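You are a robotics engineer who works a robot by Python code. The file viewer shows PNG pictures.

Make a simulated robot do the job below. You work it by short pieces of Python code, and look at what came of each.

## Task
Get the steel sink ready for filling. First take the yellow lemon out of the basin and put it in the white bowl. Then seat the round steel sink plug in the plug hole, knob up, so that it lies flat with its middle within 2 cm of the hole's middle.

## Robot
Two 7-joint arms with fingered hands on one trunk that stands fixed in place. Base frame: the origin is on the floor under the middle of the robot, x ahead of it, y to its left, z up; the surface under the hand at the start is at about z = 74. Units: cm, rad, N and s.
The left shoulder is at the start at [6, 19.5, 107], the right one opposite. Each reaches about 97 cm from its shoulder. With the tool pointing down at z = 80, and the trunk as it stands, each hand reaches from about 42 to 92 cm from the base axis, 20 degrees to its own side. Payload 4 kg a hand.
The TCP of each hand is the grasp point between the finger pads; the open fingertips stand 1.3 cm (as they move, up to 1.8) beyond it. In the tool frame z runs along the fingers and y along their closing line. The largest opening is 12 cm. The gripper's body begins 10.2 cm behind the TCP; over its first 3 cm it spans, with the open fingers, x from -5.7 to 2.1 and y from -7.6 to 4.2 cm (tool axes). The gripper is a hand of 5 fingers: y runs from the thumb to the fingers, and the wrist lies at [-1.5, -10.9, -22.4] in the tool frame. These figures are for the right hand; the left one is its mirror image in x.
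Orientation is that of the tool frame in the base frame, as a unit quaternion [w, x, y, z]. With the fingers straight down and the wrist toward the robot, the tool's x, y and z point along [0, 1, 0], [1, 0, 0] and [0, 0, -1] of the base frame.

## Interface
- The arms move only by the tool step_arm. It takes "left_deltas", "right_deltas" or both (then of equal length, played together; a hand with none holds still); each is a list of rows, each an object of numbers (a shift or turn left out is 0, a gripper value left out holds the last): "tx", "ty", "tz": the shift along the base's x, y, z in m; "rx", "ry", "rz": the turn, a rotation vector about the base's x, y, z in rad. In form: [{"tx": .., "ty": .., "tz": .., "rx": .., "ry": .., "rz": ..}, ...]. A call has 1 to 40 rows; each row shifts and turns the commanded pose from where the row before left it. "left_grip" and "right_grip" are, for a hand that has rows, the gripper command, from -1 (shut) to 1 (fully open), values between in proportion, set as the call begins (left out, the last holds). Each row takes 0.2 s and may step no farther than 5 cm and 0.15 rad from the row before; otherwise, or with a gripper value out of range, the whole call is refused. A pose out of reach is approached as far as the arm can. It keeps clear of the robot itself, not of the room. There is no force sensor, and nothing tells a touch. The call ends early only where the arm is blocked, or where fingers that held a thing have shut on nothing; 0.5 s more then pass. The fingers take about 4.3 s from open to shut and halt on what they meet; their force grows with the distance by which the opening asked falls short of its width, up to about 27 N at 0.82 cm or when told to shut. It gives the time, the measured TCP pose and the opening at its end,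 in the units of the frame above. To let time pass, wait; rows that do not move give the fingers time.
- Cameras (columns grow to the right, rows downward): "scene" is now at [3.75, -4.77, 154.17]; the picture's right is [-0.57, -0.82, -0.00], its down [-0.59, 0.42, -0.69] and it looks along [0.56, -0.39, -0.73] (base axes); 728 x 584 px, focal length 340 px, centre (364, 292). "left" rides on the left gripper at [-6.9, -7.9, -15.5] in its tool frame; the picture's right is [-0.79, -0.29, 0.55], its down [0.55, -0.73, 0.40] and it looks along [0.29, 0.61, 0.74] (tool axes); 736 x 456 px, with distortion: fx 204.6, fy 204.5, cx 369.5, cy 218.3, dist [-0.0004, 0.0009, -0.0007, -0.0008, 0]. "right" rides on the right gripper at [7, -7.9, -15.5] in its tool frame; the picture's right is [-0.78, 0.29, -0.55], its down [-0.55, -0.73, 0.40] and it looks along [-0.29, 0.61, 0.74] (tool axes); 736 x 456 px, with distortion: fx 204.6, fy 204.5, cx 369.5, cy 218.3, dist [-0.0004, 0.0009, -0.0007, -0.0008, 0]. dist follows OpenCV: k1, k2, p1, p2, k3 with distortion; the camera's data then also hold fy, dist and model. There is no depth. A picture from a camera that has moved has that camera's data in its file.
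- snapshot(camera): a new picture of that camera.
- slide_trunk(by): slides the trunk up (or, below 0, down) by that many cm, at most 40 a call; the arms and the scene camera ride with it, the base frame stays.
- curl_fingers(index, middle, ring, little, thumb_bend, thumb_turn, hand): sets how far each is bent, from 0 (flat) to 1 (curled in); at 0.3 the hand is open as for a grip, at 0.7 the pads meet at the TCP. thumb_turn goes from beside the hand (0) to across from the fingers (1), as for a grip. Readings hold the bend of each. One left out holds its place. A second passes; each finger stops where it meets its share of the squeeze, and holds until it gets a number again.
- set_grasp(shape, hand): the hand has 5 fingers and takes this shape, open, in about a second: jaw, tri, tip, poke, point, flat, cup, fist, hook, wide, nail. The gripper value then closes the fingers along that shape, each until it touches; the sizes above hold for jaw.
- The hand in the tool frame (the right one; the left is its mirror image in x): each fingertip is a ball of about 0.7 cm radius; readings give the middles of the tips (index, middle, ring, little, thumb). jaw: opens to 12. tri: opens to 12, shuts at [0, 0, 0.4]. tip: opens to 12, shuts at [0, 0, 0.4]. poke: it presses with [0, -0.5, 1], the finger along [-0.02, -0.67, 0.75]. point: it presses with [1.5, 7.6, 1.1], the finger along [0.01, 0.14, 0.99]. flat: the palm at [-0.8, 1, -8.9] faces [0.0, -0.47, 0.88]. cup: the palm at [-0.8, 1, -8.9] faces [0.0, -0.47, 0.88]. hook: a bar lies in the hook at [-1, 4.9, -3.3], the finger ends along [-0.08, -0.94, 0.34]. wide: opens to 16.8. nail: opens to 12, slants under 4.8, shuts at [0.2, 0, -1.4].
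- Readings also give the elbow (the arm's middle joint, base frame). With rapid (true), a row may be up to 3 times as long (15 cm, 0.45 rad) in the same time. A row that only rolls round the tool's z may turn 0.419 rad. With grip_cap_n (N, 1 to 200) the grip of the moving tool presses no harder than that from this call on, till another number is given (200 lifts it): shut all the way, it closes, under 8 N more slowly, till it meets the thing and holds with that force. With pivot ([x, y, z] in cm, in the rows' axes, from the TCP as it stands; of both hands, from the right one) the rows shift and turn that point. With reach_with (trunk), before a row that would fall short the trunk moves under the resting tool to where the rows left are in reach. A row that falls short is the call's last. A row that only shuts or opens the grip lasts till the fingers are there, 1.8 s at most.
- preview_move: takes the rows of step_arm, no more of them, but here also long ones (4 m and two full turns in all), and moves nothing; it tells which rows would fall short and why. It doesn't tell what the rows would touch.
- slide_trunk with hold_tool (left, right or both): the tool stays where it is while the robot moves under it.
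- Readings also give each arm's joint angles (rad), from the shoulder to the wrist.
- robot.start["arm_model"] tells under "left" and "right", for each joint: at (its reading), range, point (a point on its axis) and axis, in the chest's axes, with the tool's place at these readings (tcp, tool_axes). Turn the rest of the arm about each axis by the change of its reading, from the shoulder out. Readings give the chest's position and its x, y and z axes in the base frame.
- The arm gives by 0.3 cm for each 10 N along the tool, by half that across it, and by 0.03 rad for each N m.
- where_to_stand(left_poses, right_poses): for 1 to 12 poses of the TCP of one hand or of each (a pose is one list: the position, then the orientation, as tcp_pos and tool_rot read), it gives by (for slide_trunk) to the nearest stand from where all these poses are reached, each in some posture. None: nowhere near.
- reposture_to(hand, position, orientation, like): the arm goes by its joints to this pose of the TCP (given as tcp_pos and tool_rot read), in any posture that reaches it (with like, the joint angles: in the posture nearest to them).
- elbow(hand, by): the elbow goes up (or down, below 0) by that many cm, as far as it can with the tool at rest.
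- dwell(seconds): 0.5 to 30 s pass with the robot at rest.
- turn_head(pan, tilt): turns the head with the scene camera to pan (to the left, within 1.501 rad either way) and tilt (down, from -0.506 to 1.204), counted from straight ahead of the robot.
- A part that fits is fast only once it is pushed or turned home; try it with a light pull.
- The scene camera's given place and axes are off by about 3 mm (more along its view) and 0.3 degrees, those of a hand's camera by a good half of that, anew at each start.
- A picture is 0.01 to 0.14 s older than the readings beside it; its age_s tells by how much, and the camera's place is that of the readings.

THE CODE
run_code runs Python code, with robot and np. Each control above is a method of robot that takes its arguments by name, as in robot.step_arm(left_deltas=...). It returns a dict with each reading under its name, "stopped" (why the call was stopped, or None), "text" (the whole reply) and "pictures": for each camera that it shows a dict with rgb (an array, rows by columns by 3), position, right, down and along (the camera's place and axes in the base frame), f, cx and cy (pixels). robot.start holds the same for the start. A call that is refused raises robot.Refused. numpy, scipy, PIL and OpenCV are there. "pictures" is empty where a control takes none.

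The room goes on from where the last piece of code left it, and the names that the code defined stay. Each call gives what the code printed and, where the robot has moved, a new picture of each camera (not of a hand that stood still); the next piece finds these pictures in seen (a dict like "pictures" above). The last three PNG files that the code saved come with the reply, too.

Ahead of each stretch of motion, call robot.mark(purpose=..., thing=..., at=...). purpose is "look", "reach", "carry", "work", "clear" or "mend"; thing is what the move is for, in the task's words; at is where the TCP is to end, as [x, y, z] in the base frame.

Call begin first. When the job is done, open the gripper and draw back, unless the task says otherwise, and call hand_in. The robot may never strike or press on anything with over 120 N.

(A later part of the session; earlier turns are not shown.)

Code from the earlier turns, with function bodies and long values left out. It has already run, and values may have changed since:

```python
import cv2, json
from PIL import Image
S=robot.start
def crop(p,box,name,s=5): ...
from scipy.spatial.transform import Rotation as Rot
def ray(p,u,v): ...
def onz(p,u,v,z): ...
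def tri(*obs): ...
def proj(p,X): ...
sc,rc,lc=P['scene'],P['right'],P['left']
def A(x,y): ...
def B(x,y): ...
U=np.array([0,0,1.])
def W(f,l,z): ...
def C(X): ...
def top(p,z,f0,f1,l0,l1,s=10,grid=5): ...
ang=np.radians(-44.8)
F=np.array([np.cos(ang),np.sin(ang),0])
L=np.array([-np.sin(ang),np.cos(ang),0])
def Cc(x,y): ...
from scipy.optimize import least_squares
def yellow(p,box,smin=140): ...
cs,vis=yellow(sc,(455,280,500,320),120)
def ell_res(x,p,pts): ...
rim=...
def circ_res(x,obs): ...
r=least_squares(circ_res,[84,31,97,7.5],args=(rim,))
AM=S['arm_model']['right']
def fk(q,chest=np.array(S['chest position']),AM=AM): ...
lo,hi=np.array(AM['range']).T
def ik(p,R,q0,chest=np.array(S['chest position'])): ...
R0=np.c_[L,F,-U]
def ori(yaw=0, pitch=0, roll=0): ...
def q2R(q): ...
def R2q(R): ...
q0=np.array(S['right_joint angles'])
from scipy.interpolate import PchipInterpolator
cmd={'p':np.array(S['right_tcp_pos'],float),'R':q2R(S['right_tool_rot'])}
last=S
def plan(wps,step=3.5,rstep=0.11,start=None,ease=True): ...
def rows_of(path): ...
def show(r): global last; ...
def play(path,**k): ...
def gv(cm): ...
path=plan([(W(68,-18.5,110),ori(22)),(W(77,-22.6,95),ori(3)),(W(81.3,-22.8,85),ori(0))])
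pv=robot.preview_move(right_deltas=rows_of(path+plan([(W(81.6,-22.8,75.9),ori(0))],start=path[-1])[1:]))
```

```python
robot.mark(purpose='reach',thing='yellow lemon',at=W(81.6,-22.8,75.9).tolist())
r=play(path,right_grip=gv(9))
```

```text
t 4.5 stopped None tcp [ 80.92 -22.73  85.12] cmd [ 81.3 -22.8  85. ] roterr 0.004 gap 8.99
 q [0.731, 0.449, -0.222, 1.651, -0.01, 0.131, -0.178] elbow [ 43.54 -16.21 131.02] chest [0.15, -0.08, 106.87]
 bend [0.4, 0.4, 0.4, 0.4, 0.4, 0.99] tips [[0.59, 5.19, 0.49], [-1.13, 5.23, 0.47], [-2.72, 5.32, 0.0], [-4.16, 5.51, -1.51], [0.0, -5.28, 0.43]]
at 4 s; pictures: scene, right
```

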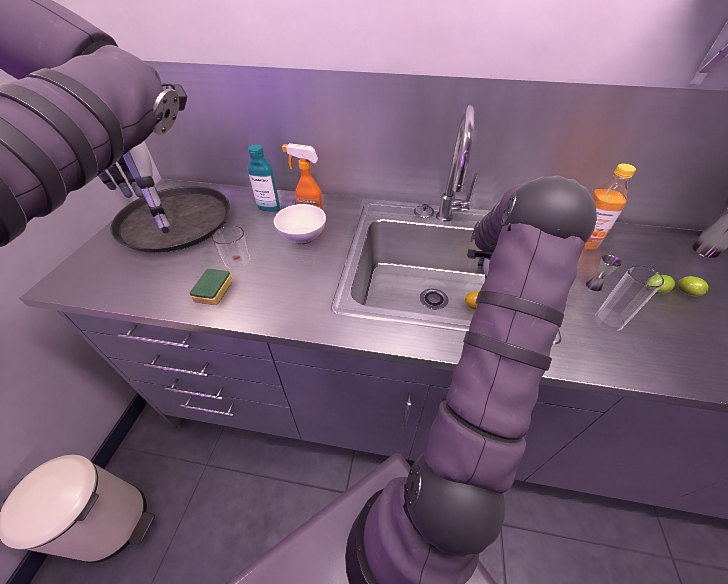

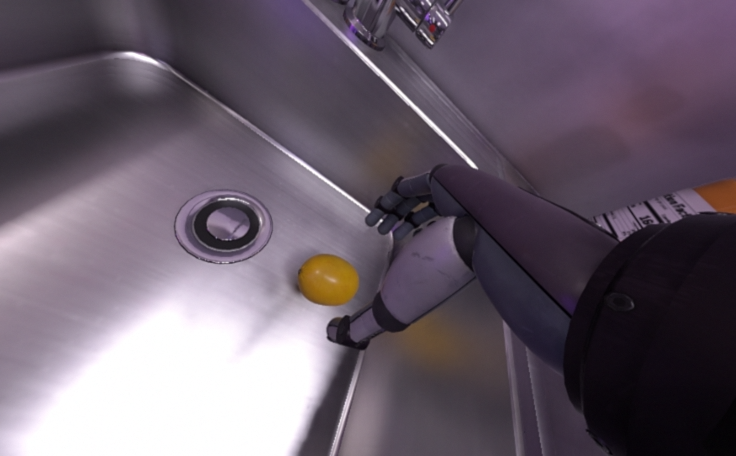

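```python
r1=seen['right'];s1=seen['scene']
print({a:b for a,b in r1.items() if a!='rgb'})
c1,vis=yellow(r1,(285,240,375,320),190)
Image.fromarray(vis).save('a.png')
r=least_squares(lambda x:np.r_[ell_res(x,sc,cs[::5]),ell_res(x,r1,c1[::8])],[81.7,-23.4,76,3.8,2.8,0.1]);print(r.x,np.degrees(r.x[5]),r.fun.std())
crop(r1,(160,175,290,275),'b.png',8)
Image.fromarray(np.hstack([top(p,73.2,75,90,-18,-3,s=30,grid=2.5) for p in (sc,rc,r1)])).save('c.png')
rr=robot.snapshot(camera='right');print(rr.keys());print(C(rr['right_tcp_pos']) if 'right_tcp_pos' in rr else rr['text'])
```

```text
{'position': array([ 40.57, -62.63, 100.36]), 'right': array([-0.35, -0.76,  0.55]), 'down': array([-0.91,  0.13, -0.4 ]), 'along': array([ 0.23, -0.64, -0.74]), 'f': 204.6, 'cx': 369.5, 'cy': 218.3, 'fy': 204.5, 'dist': array([-0.,  0., -0., -0.,  0.]), 'model': 'radial', 'age_s': 0.032}
[ 81.41 -23.33  76.07   3.64   2.73  -0.11] -6.2171273882109785 0.08747093588641339
dict_keys(['stopped', 'text', 'taken', 'pictures'])
taken
at 4 s; pictures: a.png, b.png, c.png
```

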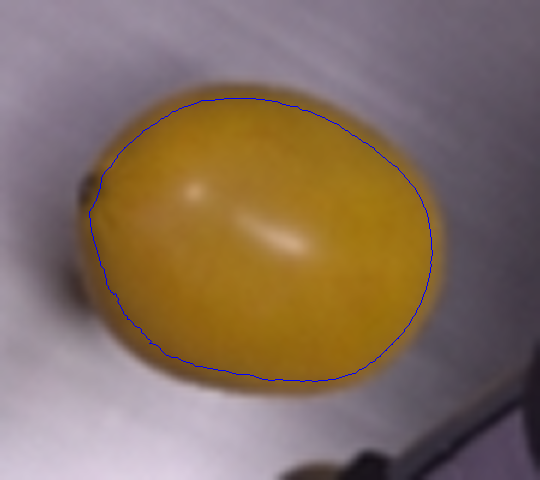

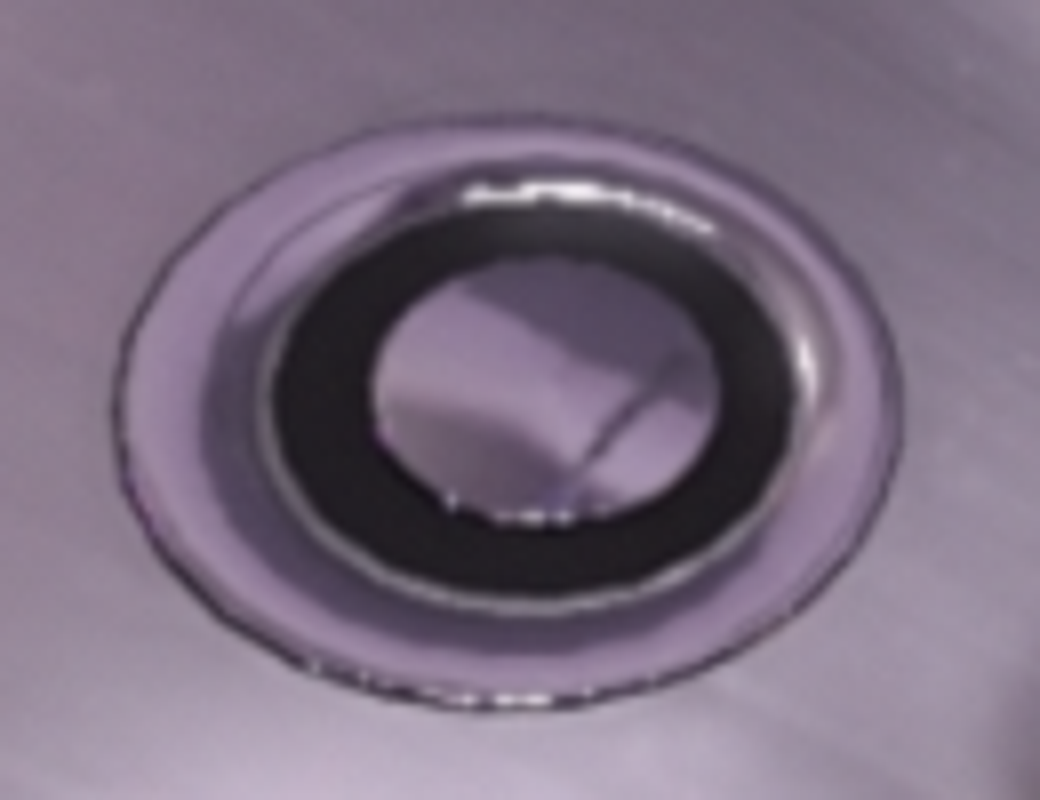

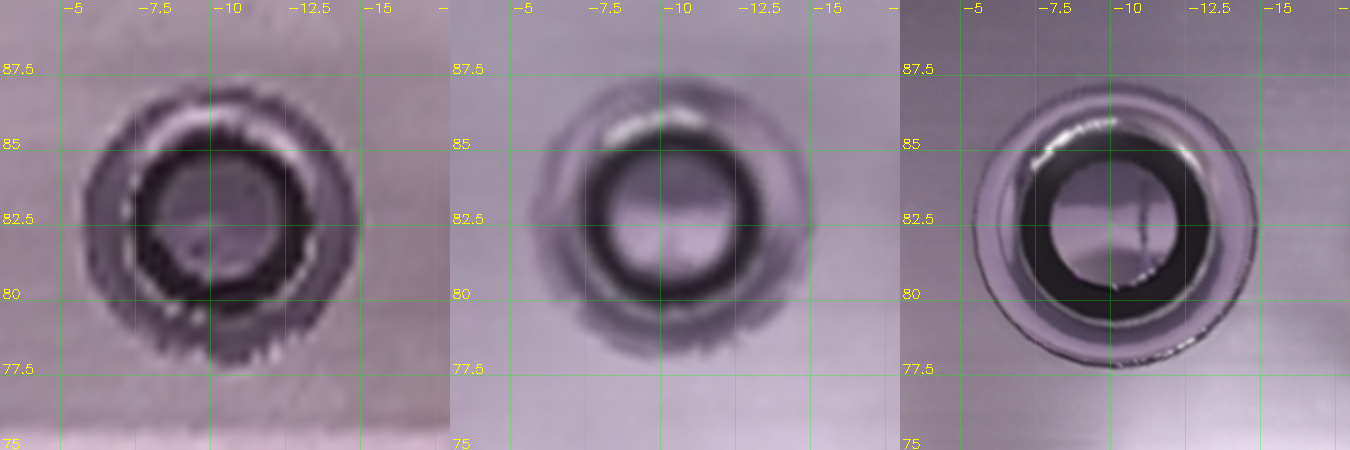

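```python
path=plan([(W(81.65,-22.85,80.5),ori(3)),(W(81.7,-22.85,75.85),ori(4))],step=2.5)
r=play(path)
if not r['stopped'] and np.linalg.norm(C(r['right_tcp_pos'])-[81.45,-22.85,75.9])<0.6:
    r=play([path[-1]]*3,right_grip=-1,grip_cap_n=12)
```

```text
t 6.3 stopped None tcp [ 81.49 -22.9   76.03] cmd [ 81.7  -22.85  75.85] roterr 0.002 gap 8.99
 q [0.944, 0.621, -0.007, 1.587, -0.031, 0.026, -0.298] elbow [ 46.97 -19.28 125.51] chest [0.15, -0.09, 106.87]
 bend [0.4, 0.4, 0.4, 0.4, 0.4, 0.99] tips [[0.59, 5.19, 0.49], [-1.13, 5.23, 0.47], [-2.72, 5.32, 0.0], [-4.16, 5.51, -1.51], [0.0, -5.28, 0.43]]
t 9.2 stopped None tcp [ 81.51 -22.92  76.03] cmd [ 81.7  -22.85  75.85] roterr 0.002 gap 3.87
 q [0.944, 0.621, -0.007, 1.585, -0.031, 0.026, -0.298] elbow [ 46.97 -19.28 125.51] chest [0.15, -0.1, 106.87]
 bend [0.61, 0.59, 0.61, 0.65, 0.54, 1.0] tips [[0.61, 2.09, 0.47], [-1.07, 2.3, 0.5], [-2.74, 2.07, -0.07], [-4.15, 1.82, -1.49], [0.09, -3.56, 0.4]]
at 9 s; pictures: scene, right
```

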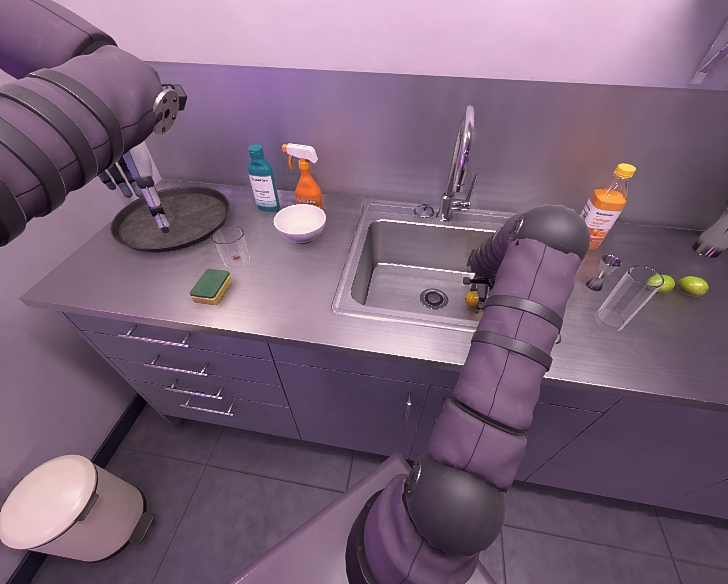

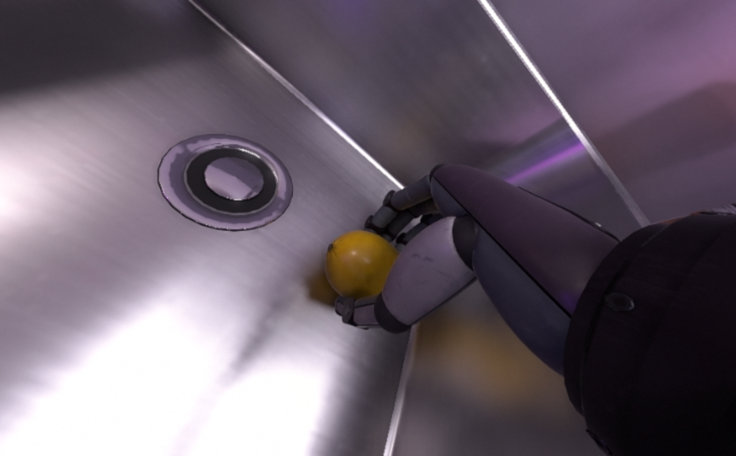

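```python
r2=seen['right']
crop(r2,(290,180,450,350),'a.png',6)
c1b,_=yellow(r1,(285,240,375,320),130)
r=least_squares(lambda x:np.r_[ell_res(x,sc,cs[::5]),ell_res(x,r1,c1b[::8])],[81.7,-23.4,76,3.8,2.8,0.1]);print(r.x,r.fun.std());lem0=r.x
c2,vis=yellow(r2,(315,220,405,310),200);Image.fromarray(vis).save('b.png')
Rm=q2R(last['right_tool_rot']);pm=np.array(last['right_tcp_pos'])
print(proj(r2,pm+np.array(last['right_fingertips'])@Rm.T),proj(r2,W(*lem0[:3])))
Image.fromarray(np.hstack([top(p,73.2,75,90,-18,-3,s=30,grid=2.5) for p in (sc,r1,r2)])).save('c.png')
```

```text
[ 81.34 -23.28  76.19   3.74   2.84  -0.15] 0.06567414272417893
[[362.61 243.73]
 [376.55 250.8 ]
 [392.29 259.63]
 [412.27 265.48]
 [346.12 304.22]] [[366.89 268.16]]
at 9 s; pictures: a.png, b.png, c.png
```

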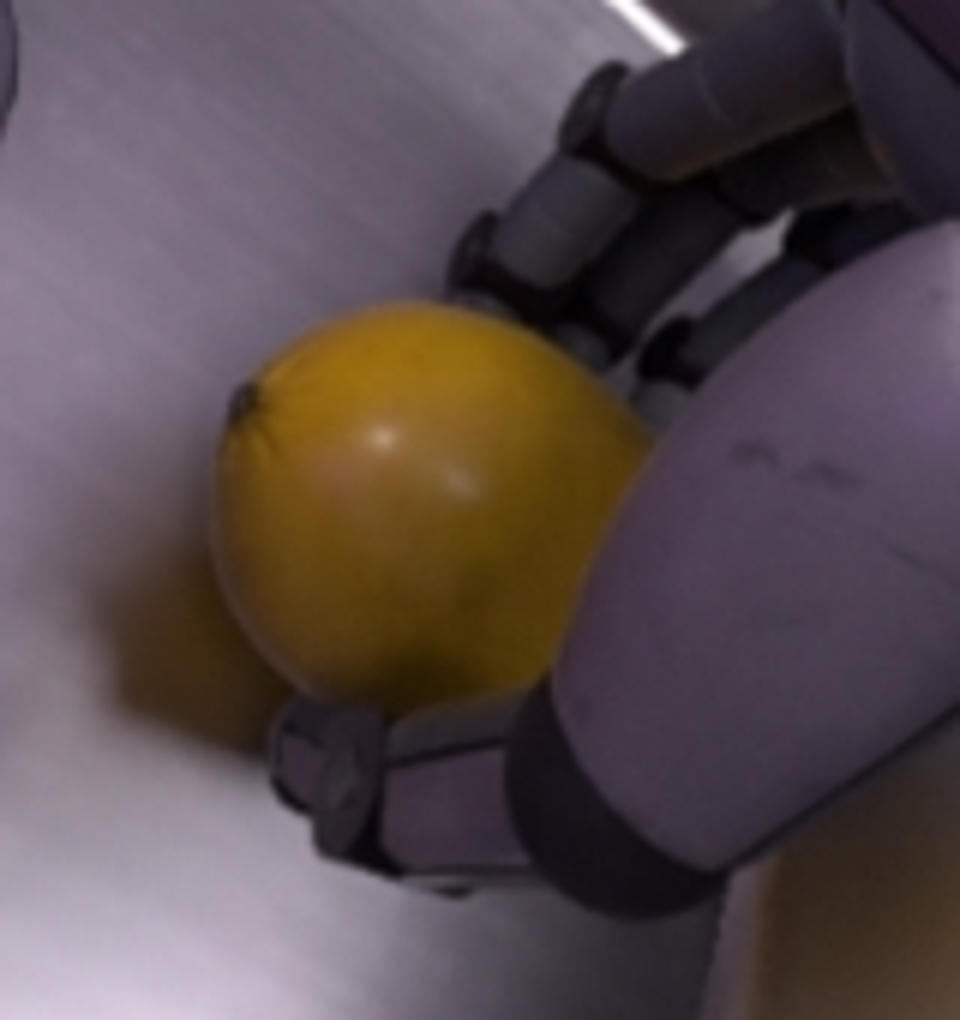

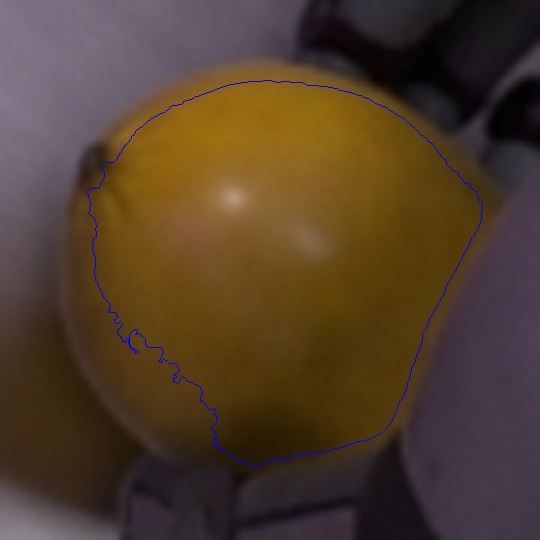

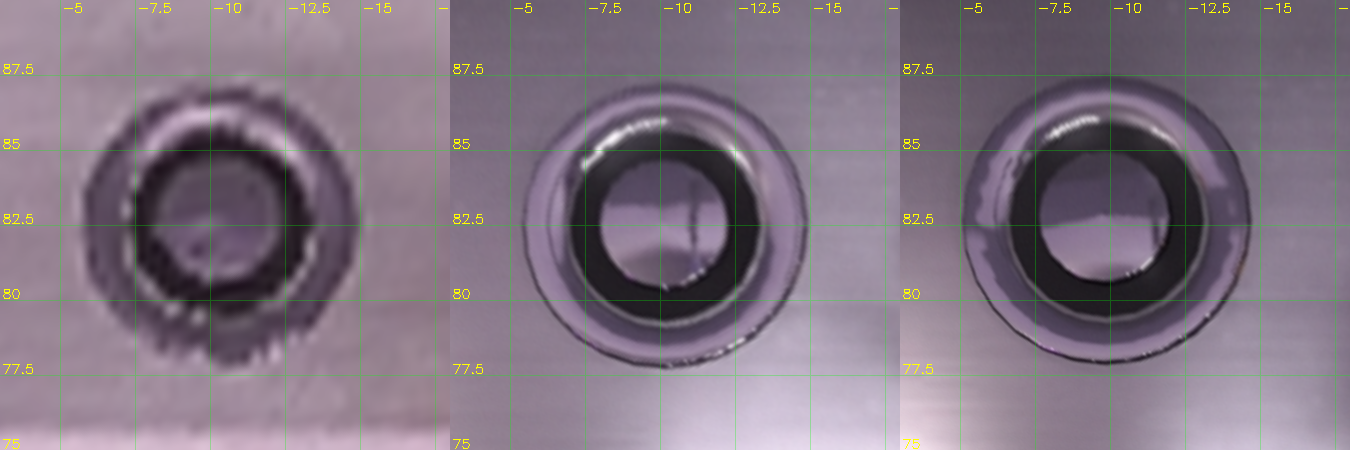

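```python
pts=[(290+x/6,180+y/6) for x,y in [(213,500),(222,570),(255,640),(300,690),(225,425),(290,350),(350,312),(420,300),(500,318),(570,360),(640,420)]]
for th in (-.15,-.3):
    r=least_squares(lambda x:ell_res(np.r_[x,3.74,2.84,th],r2,pts),lem0[:3]);print(r.x,r.fun.std(),Rm.T@(W(*r.x)-pm))
# tap outline in plane l=-10.3
def onl(p,u,v,l):
    o,d=ray(p,u,v);return o+d*(l-o@L)/(d@L)
s2=seen['scene'];crop(s2,(410,90,510,230),'a.png',7)
for uv in [(470,105),(458,191),(447,196)]:print(uv,C(onl(s2,*uv,-10.3)))
for f in (90,93,96):
    o,d=ray(s2,470,105);print(C(o+d*(f-o@F)/(d@F)))
print('spray', [C(tri((sc,240+a/7,130+b/7),(rc,270+c/7,50+d/7))[0]) for a,b,c,d in [(310,125,733,213),(520,225,775,455),(452,245,712,405)]])
print('glass',C(tri((sc,229,235),(lc,449,177),(rc,260,69))[0]))
```

```text
[ 80.88 -22.95  77.07] 0.07190995426741842 [ 0.02 -0.63 -1.04]
[ 81.16 -22.96  76.71] 0.0981453417914516 [-0.01 -0.35 -0.68]
(470, 105) [ 94.99 -10.3  126.63]
(458, 191) [ 82.32 -10.3  111.71]
(447, 196) [106.79 -10.3   95.98]
[ 90.    -9.76 128.17]
[ 93.   -10.09 127.24]
[ 96.   -10.41 126.31]
spray [array([ 97.1 ,  38.19, 112.46]), array([ 99.14,  30.48, 107.99]), array([ 96.72,  32.7 , 107.97])]
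glass [ 70.88  46.47 100.19]
at 9 s; pictures: a.png
```

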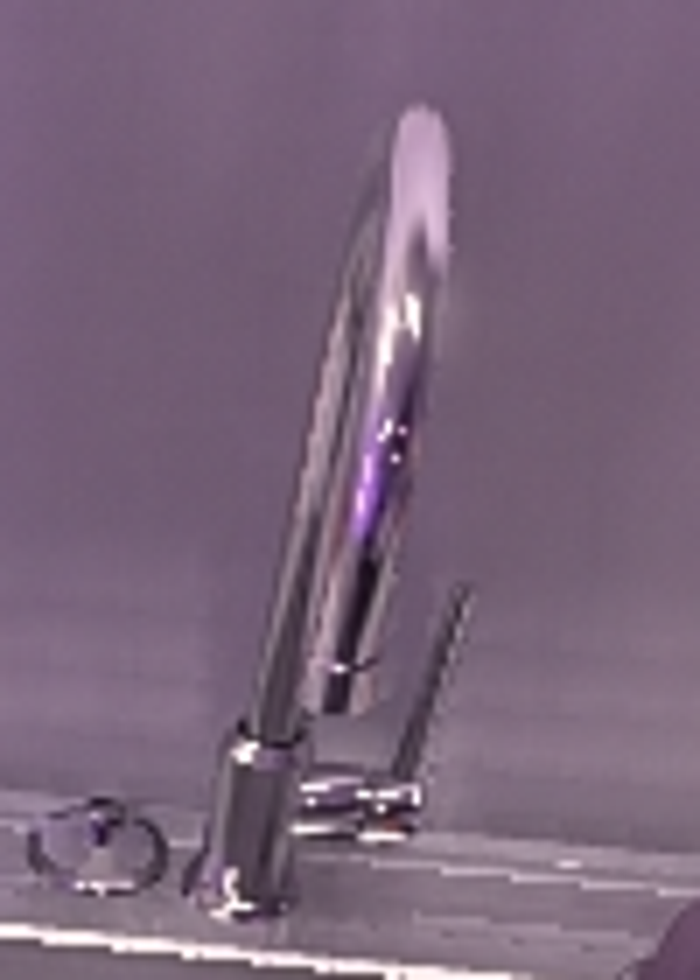

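```python
path=plan([(W(80.5,-22.5,82),ori(4)),(W(76,-18.5,92),ori(6)),(W(72.5,-9,98.5),ori(10)),(W(74.5,8,103),ori(17)),(W(81.5,25,104),ori(24)),(W(85.4,31.9,101.5),ori(25))],step=3.8)
pv=robot.preview_move(right_deltas=rows_of(path+plan([(W(85.5,32,93.3),ori(25))],start=path[-1])[1:]));print(pv['text'])
if pv['text'].startswith('every row'):
    robot.mark(purpose='carry',thing='yellow lemon',at=W(85.5,32,93.3).tolist())
    r=play(path)
```

```text
every row is in reach
right fingertips at the last pose, as now bent (base frame): [[85.3, -37.4, 92.9], [84.9, -39.1, 92.9], [84.2, -40.5, 93.4], [83.4, -41.9, 94.9], [79.9, -36.0, 93.0]]
t 14.1 stopped None tcp [ 85.15  32.02 101.71] cmd [ 85.4  31.9 101.5] roterr 0.006 gap 3.82
 q [0.021, 0.93, -0.07, 0.752, -0.553, 0.84, 0.435] elbow [ 44.56   6.9  123.66] chest [0.21, -0.17, 106.9]
 bend [0.61, 0.59, 0.61, 0.65, 0.54, 1.0] tips [[0.61, 2.09, 0.47], [-1.02, 2.21, 0.47], [-2.74, 2.07, -0.07], [-4.15, 1.82, -1.49], [0.01, -3.51, 0.36]]
at 14 s; pictures: scene, right
```

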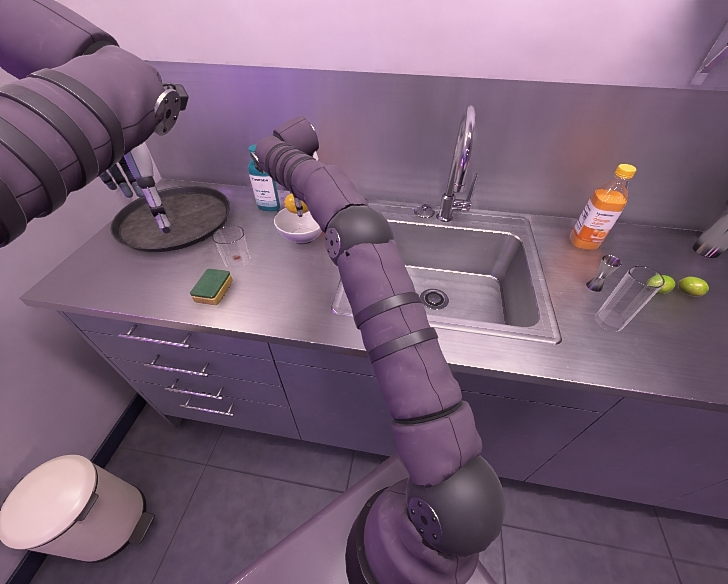

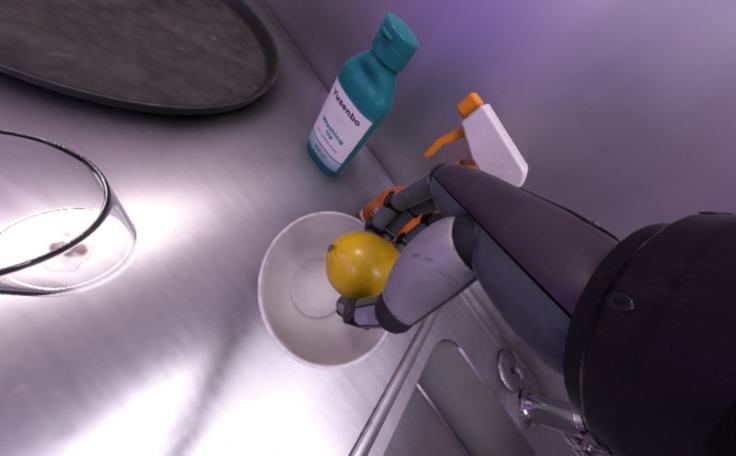

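```python
r3=seen['right']
crop(r3,(245,195,415,380),'a.png',5)
crop(r3,(480,330,600,456),'b.png',8)
Image.fromarray(np.vstack([np.hstack([top(p,z,75,95,22,42,s=20,grid=2.5) for p in (sc,lc,r3)]) for z in (97.2,91.0)])).save('c.png')
```

```text
at 14 s; pictures: a.png, b.png, c.png
```

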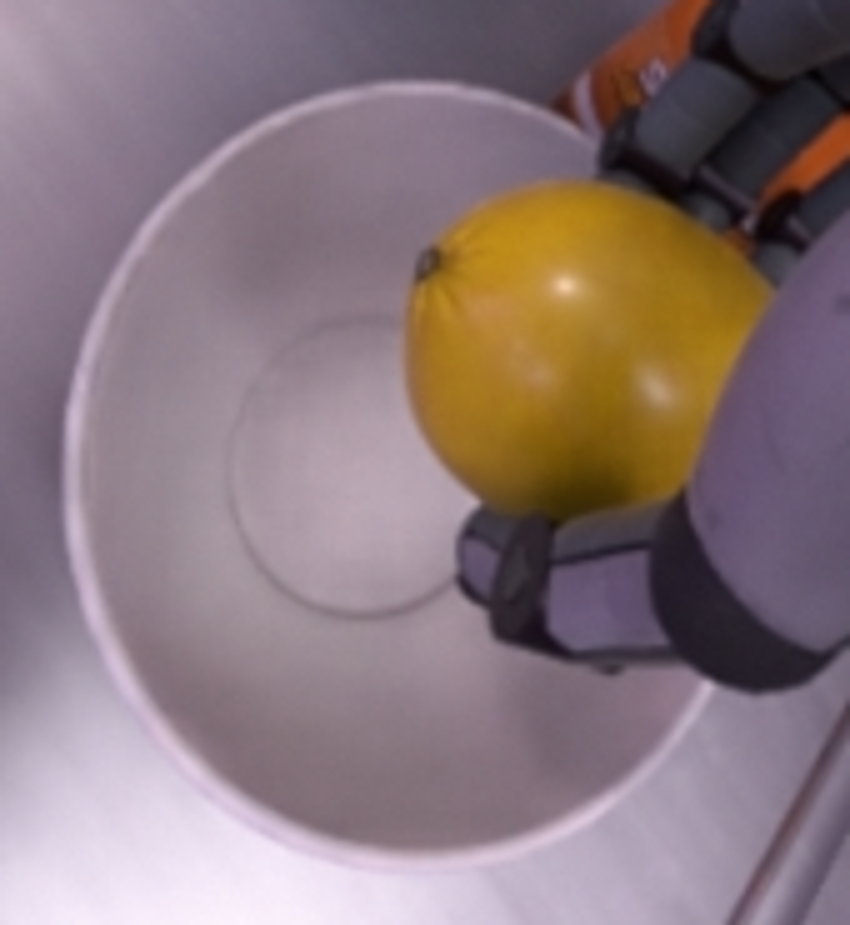

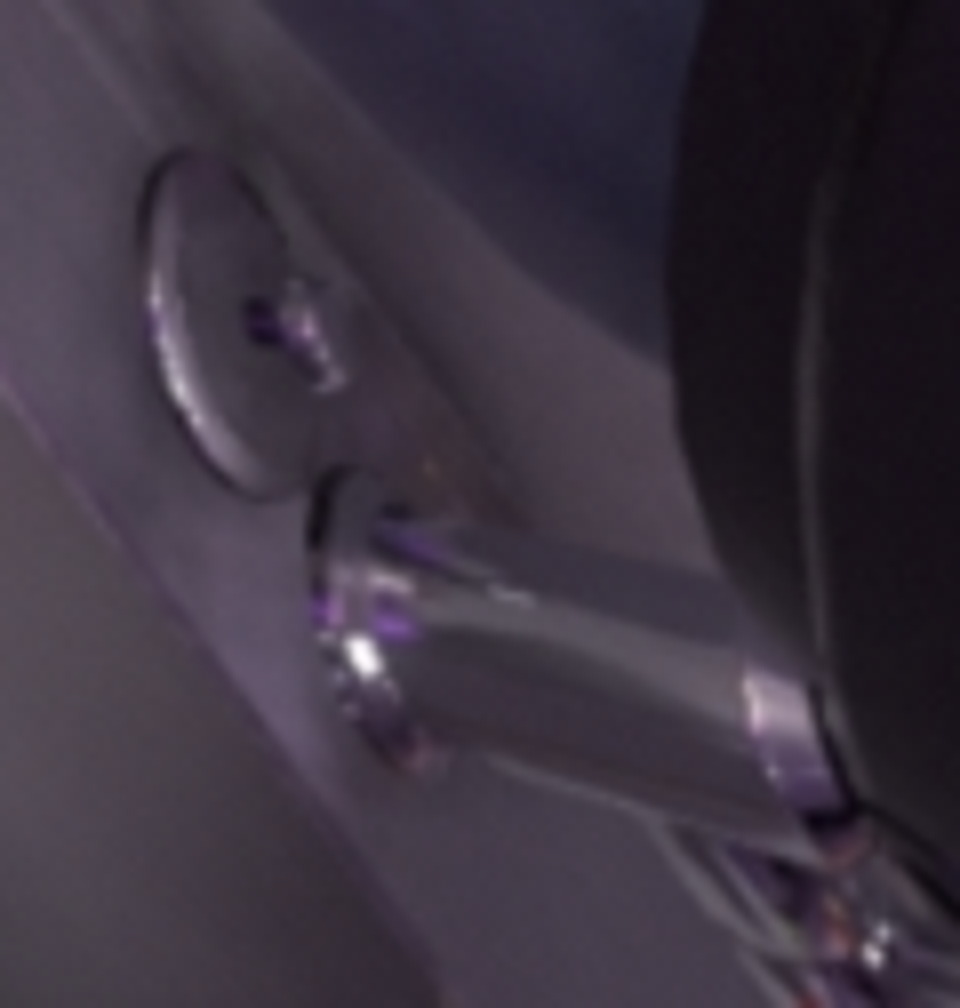

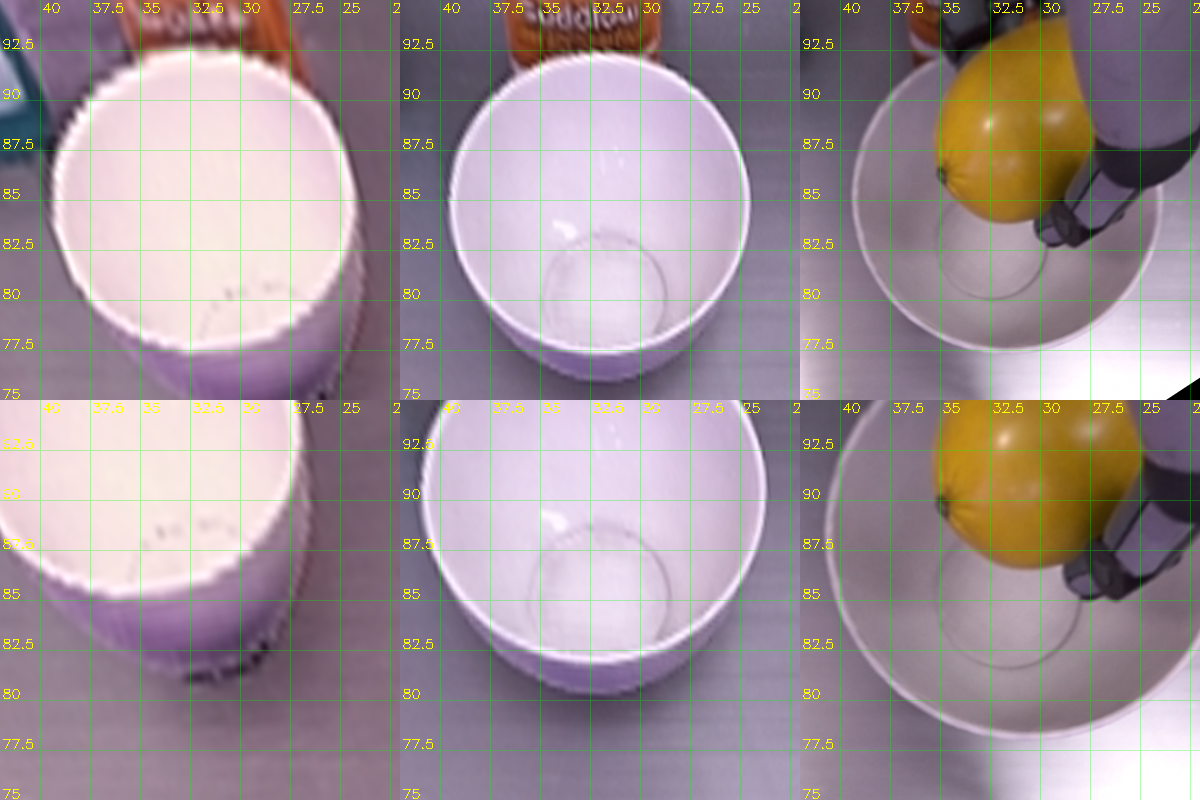

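```python
path=plan([(W(84.8,32.25,97),ori(25)),(W(84.7,32.3,93.2),ori(25))],step=2.2)
r=play(path)
robot.mark(purpose='clear',thing='yellow lemon',at=W(84,31.5,103).tolist())
r=play([path[-1]]*2,right_grip=gv(6.8))
```

```text
t 15.7 stopped None tcp [84.46 32.51 93.63] cmd [84.7 32.3 93.2] roterr 0.005 gap 3.82
 q [0.005, 0.955, -0.169, 0.946, -0.555, 0.621, 0.534] elbow [ 44.72   7.08 123.07] chest [0.17, -0.16, 106.92]
 bend [0.61, 0.59, 0.61, 0.65, 0.54, 1.0] tips [[0.61, 2.09, 0.47], [-1.02, 2.21, 0.47], [-2.74, 2.07, -0.07], [-4.15, 1.82, -1.49], [0.01, -3.51, 0.36]]
t 17.3 stopped None tcp [84.42 32.56 93.79] cmd [84.7 32.3 93.2] roterr 0.013 gap 6.05
 q [-0.005, 0.949, -0.187, 0.963, -0.562, 0.602, 0.548] elbow [ 44.63   7.75 122.97] chest [0.12, -0.04, 106.95]
 bend [0.51, 0.52, 0.51, 0.5, 0.49, 1.0] tips [[0.63, 3.47, 0.42], [-1.16, 3.49, 0.36], [-2.68, 3.71, 0.02], [-4.19, 4.02, -1.52], [-0.12, -3.19, 0.32]]
at 17 s; pictures: scene, right
```

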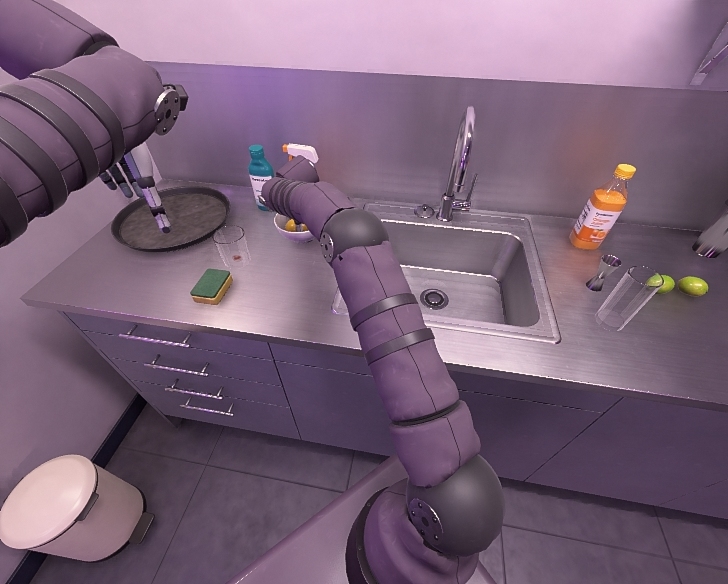

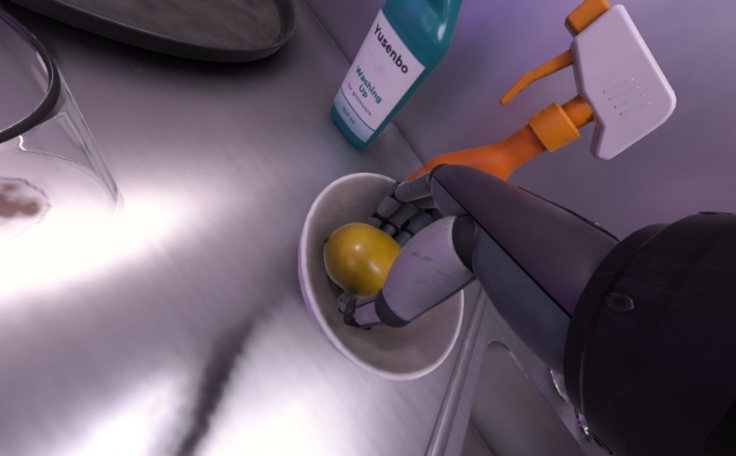

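```python
r4=seen['right']
crop(r4,(285,160,475,390),'a.png',5)
Image.fromarray(np.hstack([top(p,97.2,75,95,22,42,s=20,grid=2.5) for p in (sc,seen['scene'],r4)])).save('c.png')
l4=robot.snapshot(camera='left')['pictures']['left'];crop(l4,(440,0,736,220),'b.png',4)
Rm=q2R(last['right_tool_rot']);pm=np.array(last['right_tcp_pos'])
print(C(pm+np.array(last['right_fingertips'])@Rm.T))
```

```text
[[87.3  34.59 93.41]
 [88.07 32.97 93.48]
 [88.91 31.68 93.82]
 [89.8  30.44 95.37]
 [81.58 31.11 93.43]]
at 17 s; pictures: a.png, c.png, b.png
```

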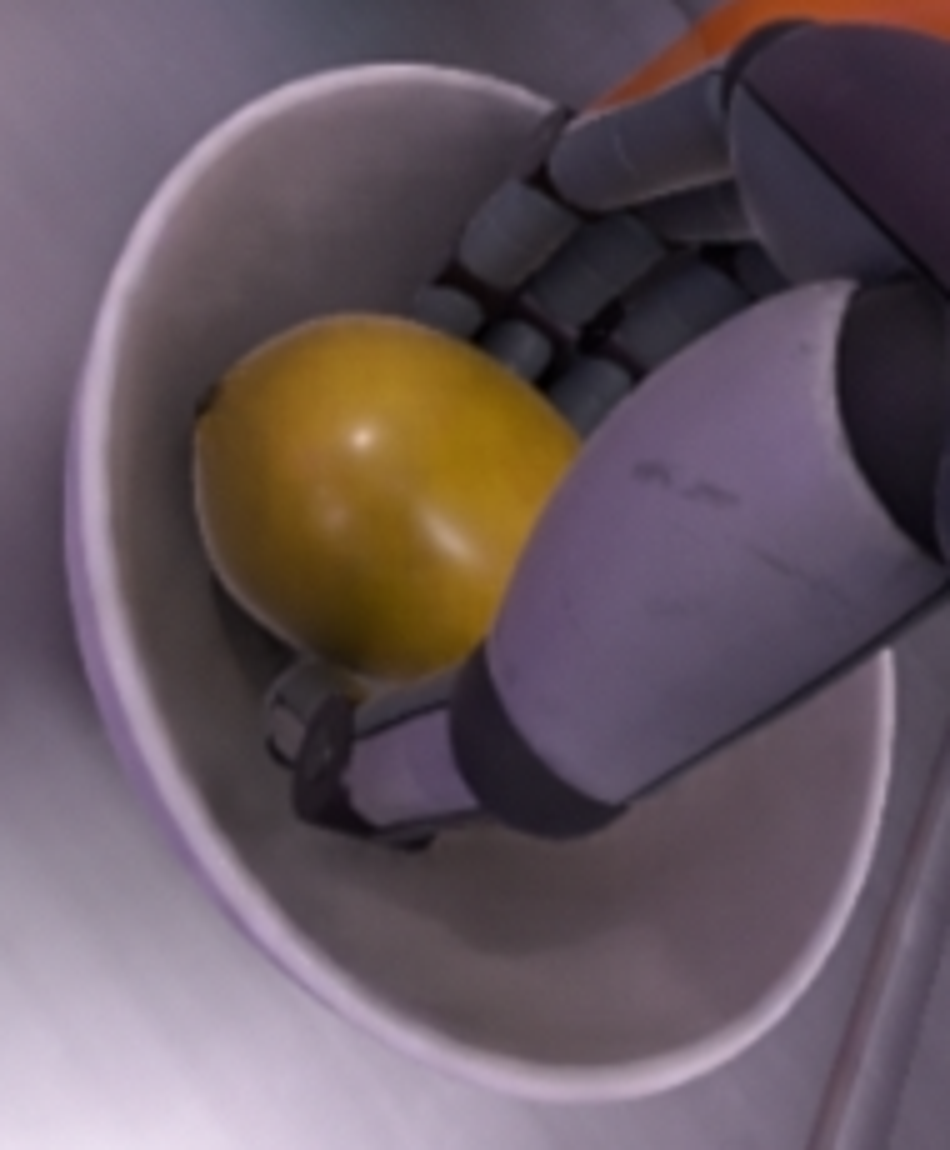

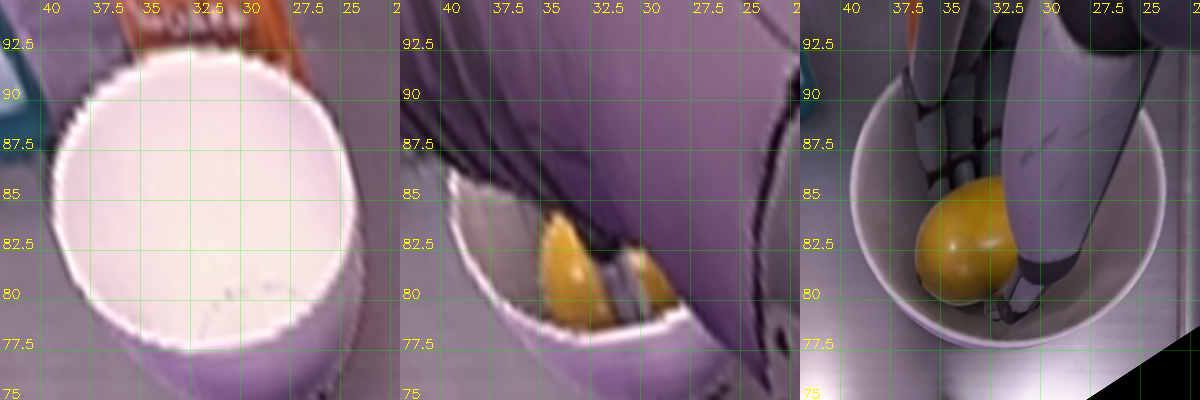

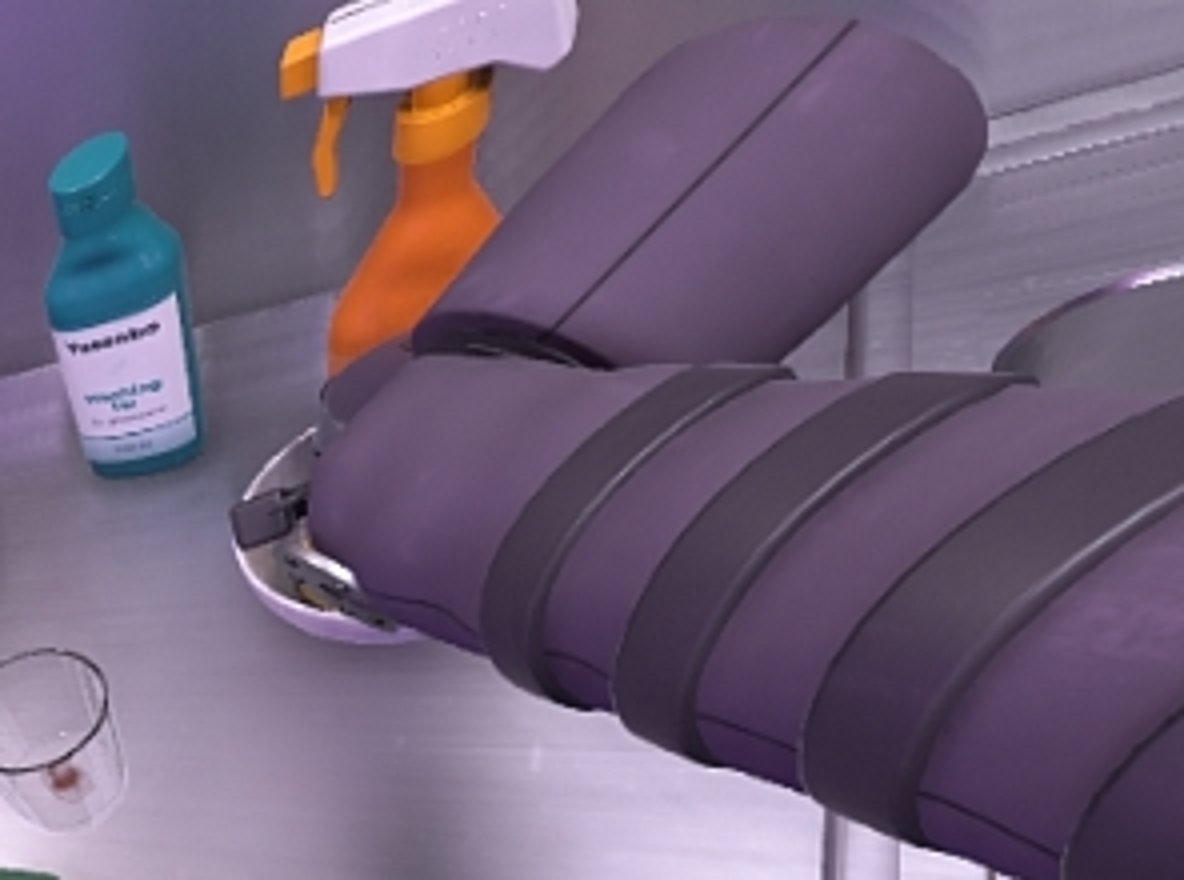

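```python
q=np.array(last['right_joint angles']);p_,R_,pts,axs=fk(q,np.array(last['chest position']))
print(C(p_),C(pts),C(axs))
def draw(p,lines,name,box=None,s=3):
    box=box or (0,0,p['rgb'].shape[1],p['rgb'].shape[0])
    im=cv2.resize(p['rgb'][box[1]:box[3],box[0]:box[2]],None,fx=s,fy=s,interpolation=cv2.INTER_CUBIC)
    for X,col in lines:
        for u in (proj(p,X)-box[:2])*s:cv2.circle(im,(int(u[0]),int(u[1])),2,col,-1)
    Image.fromarray(im).save(name)
t=np.arange(0,16,1.)[:,None]
w=pts[5]
ln=[(w+t*axs[5],(255,0,0)),(w-t*axs[5],(255,255,0)),(w-t*axs[6],(0,255,0)),(w+t*axs[6],(0,255,255)),(w-2*t*axs[4],(0,0,255)),(pts,(255,255,255))]
draw(l4,ln,'a.png',(440,0,736,300),4)
draw(seen['scene'],ln,'b.png',(230,120,430,300),5)
def D(x,y):return (r3,480+x/8,330+y/8)
print('knob',[ (C(a),b) for a,b in [tri(Cc(350,367),D(322,335))]])
print('stem foot',[ (C(a),b) for a,b in [tri(Cc(345,402),D(255,320))]])
print('disc',[ (C(a),b) for a,b in [tri(Cc(340,418),D(228,322))]])
```

```text
[84.35 32.55 94.2 ] [[ 13.92  -5.49  91.39]
 [ 17.91  -9.53 107.01]
 [ 25.45  -4.95 112.82]
 [ 44.32   7.54 123.32]
 [ 53.55  15.08 122.77]
 [ 74.73  26.54 116.38]
 [ 78.65  28.32 110.86]] [[-0.24  0.24 -0.94]
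 [-0.67  0.66  0.34]
 [ 0.71  0.43  0.55]
 [-0.61  0.76  0.19]
 [ 0.68  0.64 -0.35]
 [-0.73  0.6  -0.32]
 [ 0.56  0.26 -0.79]]
Traceback (most recent call last):
  File "code16", line 13, in <module>
    draw(l4,ln,'a.png',(440,0,736,300),4)
    ~~~~^^^^^^^^^^^^^^^^^^^^^^^^^^^^^^^^^
  File "code16", line 8, in draw
    for u in (proj(p,X)-box[:2])*s:cv2.circle(im,(int(u[0]),int(u[1])),2,col,-1)
                                   ~~~~~~~~~~^^^^^^^^^^^^^^^^^^^^^^^^^^^^^^^^^^^
cv2.error: OpenCV(4.12.0) :-1: error: (-5:Bad argument) in function 'circle'
> Overload resolution failed:
>  - Can't parse 'center'. Sequence item with index 0 has a wrong type
>  - Can't parse 'center'. Sequence item with index 0 has a wrong type
at 17 s; pictures: none, as the robot has not moved
```

```python
def draw(p,lines,name,box=None,s=3,rad=2):
    box=box or (0,0,p['rgb'].shape[1],p['rgb'].shape[0])
    im=cv2.resize(p['rgb'][box[1]:box[3],box[0]:box[2]],None,fx=s,fy=s,interpolation=cv2.INTER_CUBIC)
    for X,col in lines:
        for u in (proj(p,X)-box[:2])*s:
            if np.abs(u).max()<1e4:cv2.circle(im,(int(u[0]),int(u[1])),rad,col,-1)
    if name:Image.fromarray(im).save(name)
    return im
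draw(l4,ln,'a.png',(440,0,736,300),4)
draw(seen['scene'],ln,'b.png',(230,120,430,300),5)
def D(x,y):return (r3,480+x/8,330+y/8)
print('knob',[ (C(a),b) for a,b in [tri(Cc(350,367),D(322,335))]])
print('stem foot',[ (C(a),b) for a,b in [tri(Cc(345,402),D(255,320))]])
print('disc',[ (C(a),b) for a,b in [tri(Cc(340,418),D(228,322))]])
```

```text
knob [(array([104.22,  -3.82,  93.39]), [0.35, 0.35])]
stem foot [(array([104.37,  -3.84,  91.94]), [0.33, 0.33])]
disc [(array([104.17,  -3.75,  91.43]), [0.31, 0.31])]
at 17 s; pictures: a.png, b.png
```

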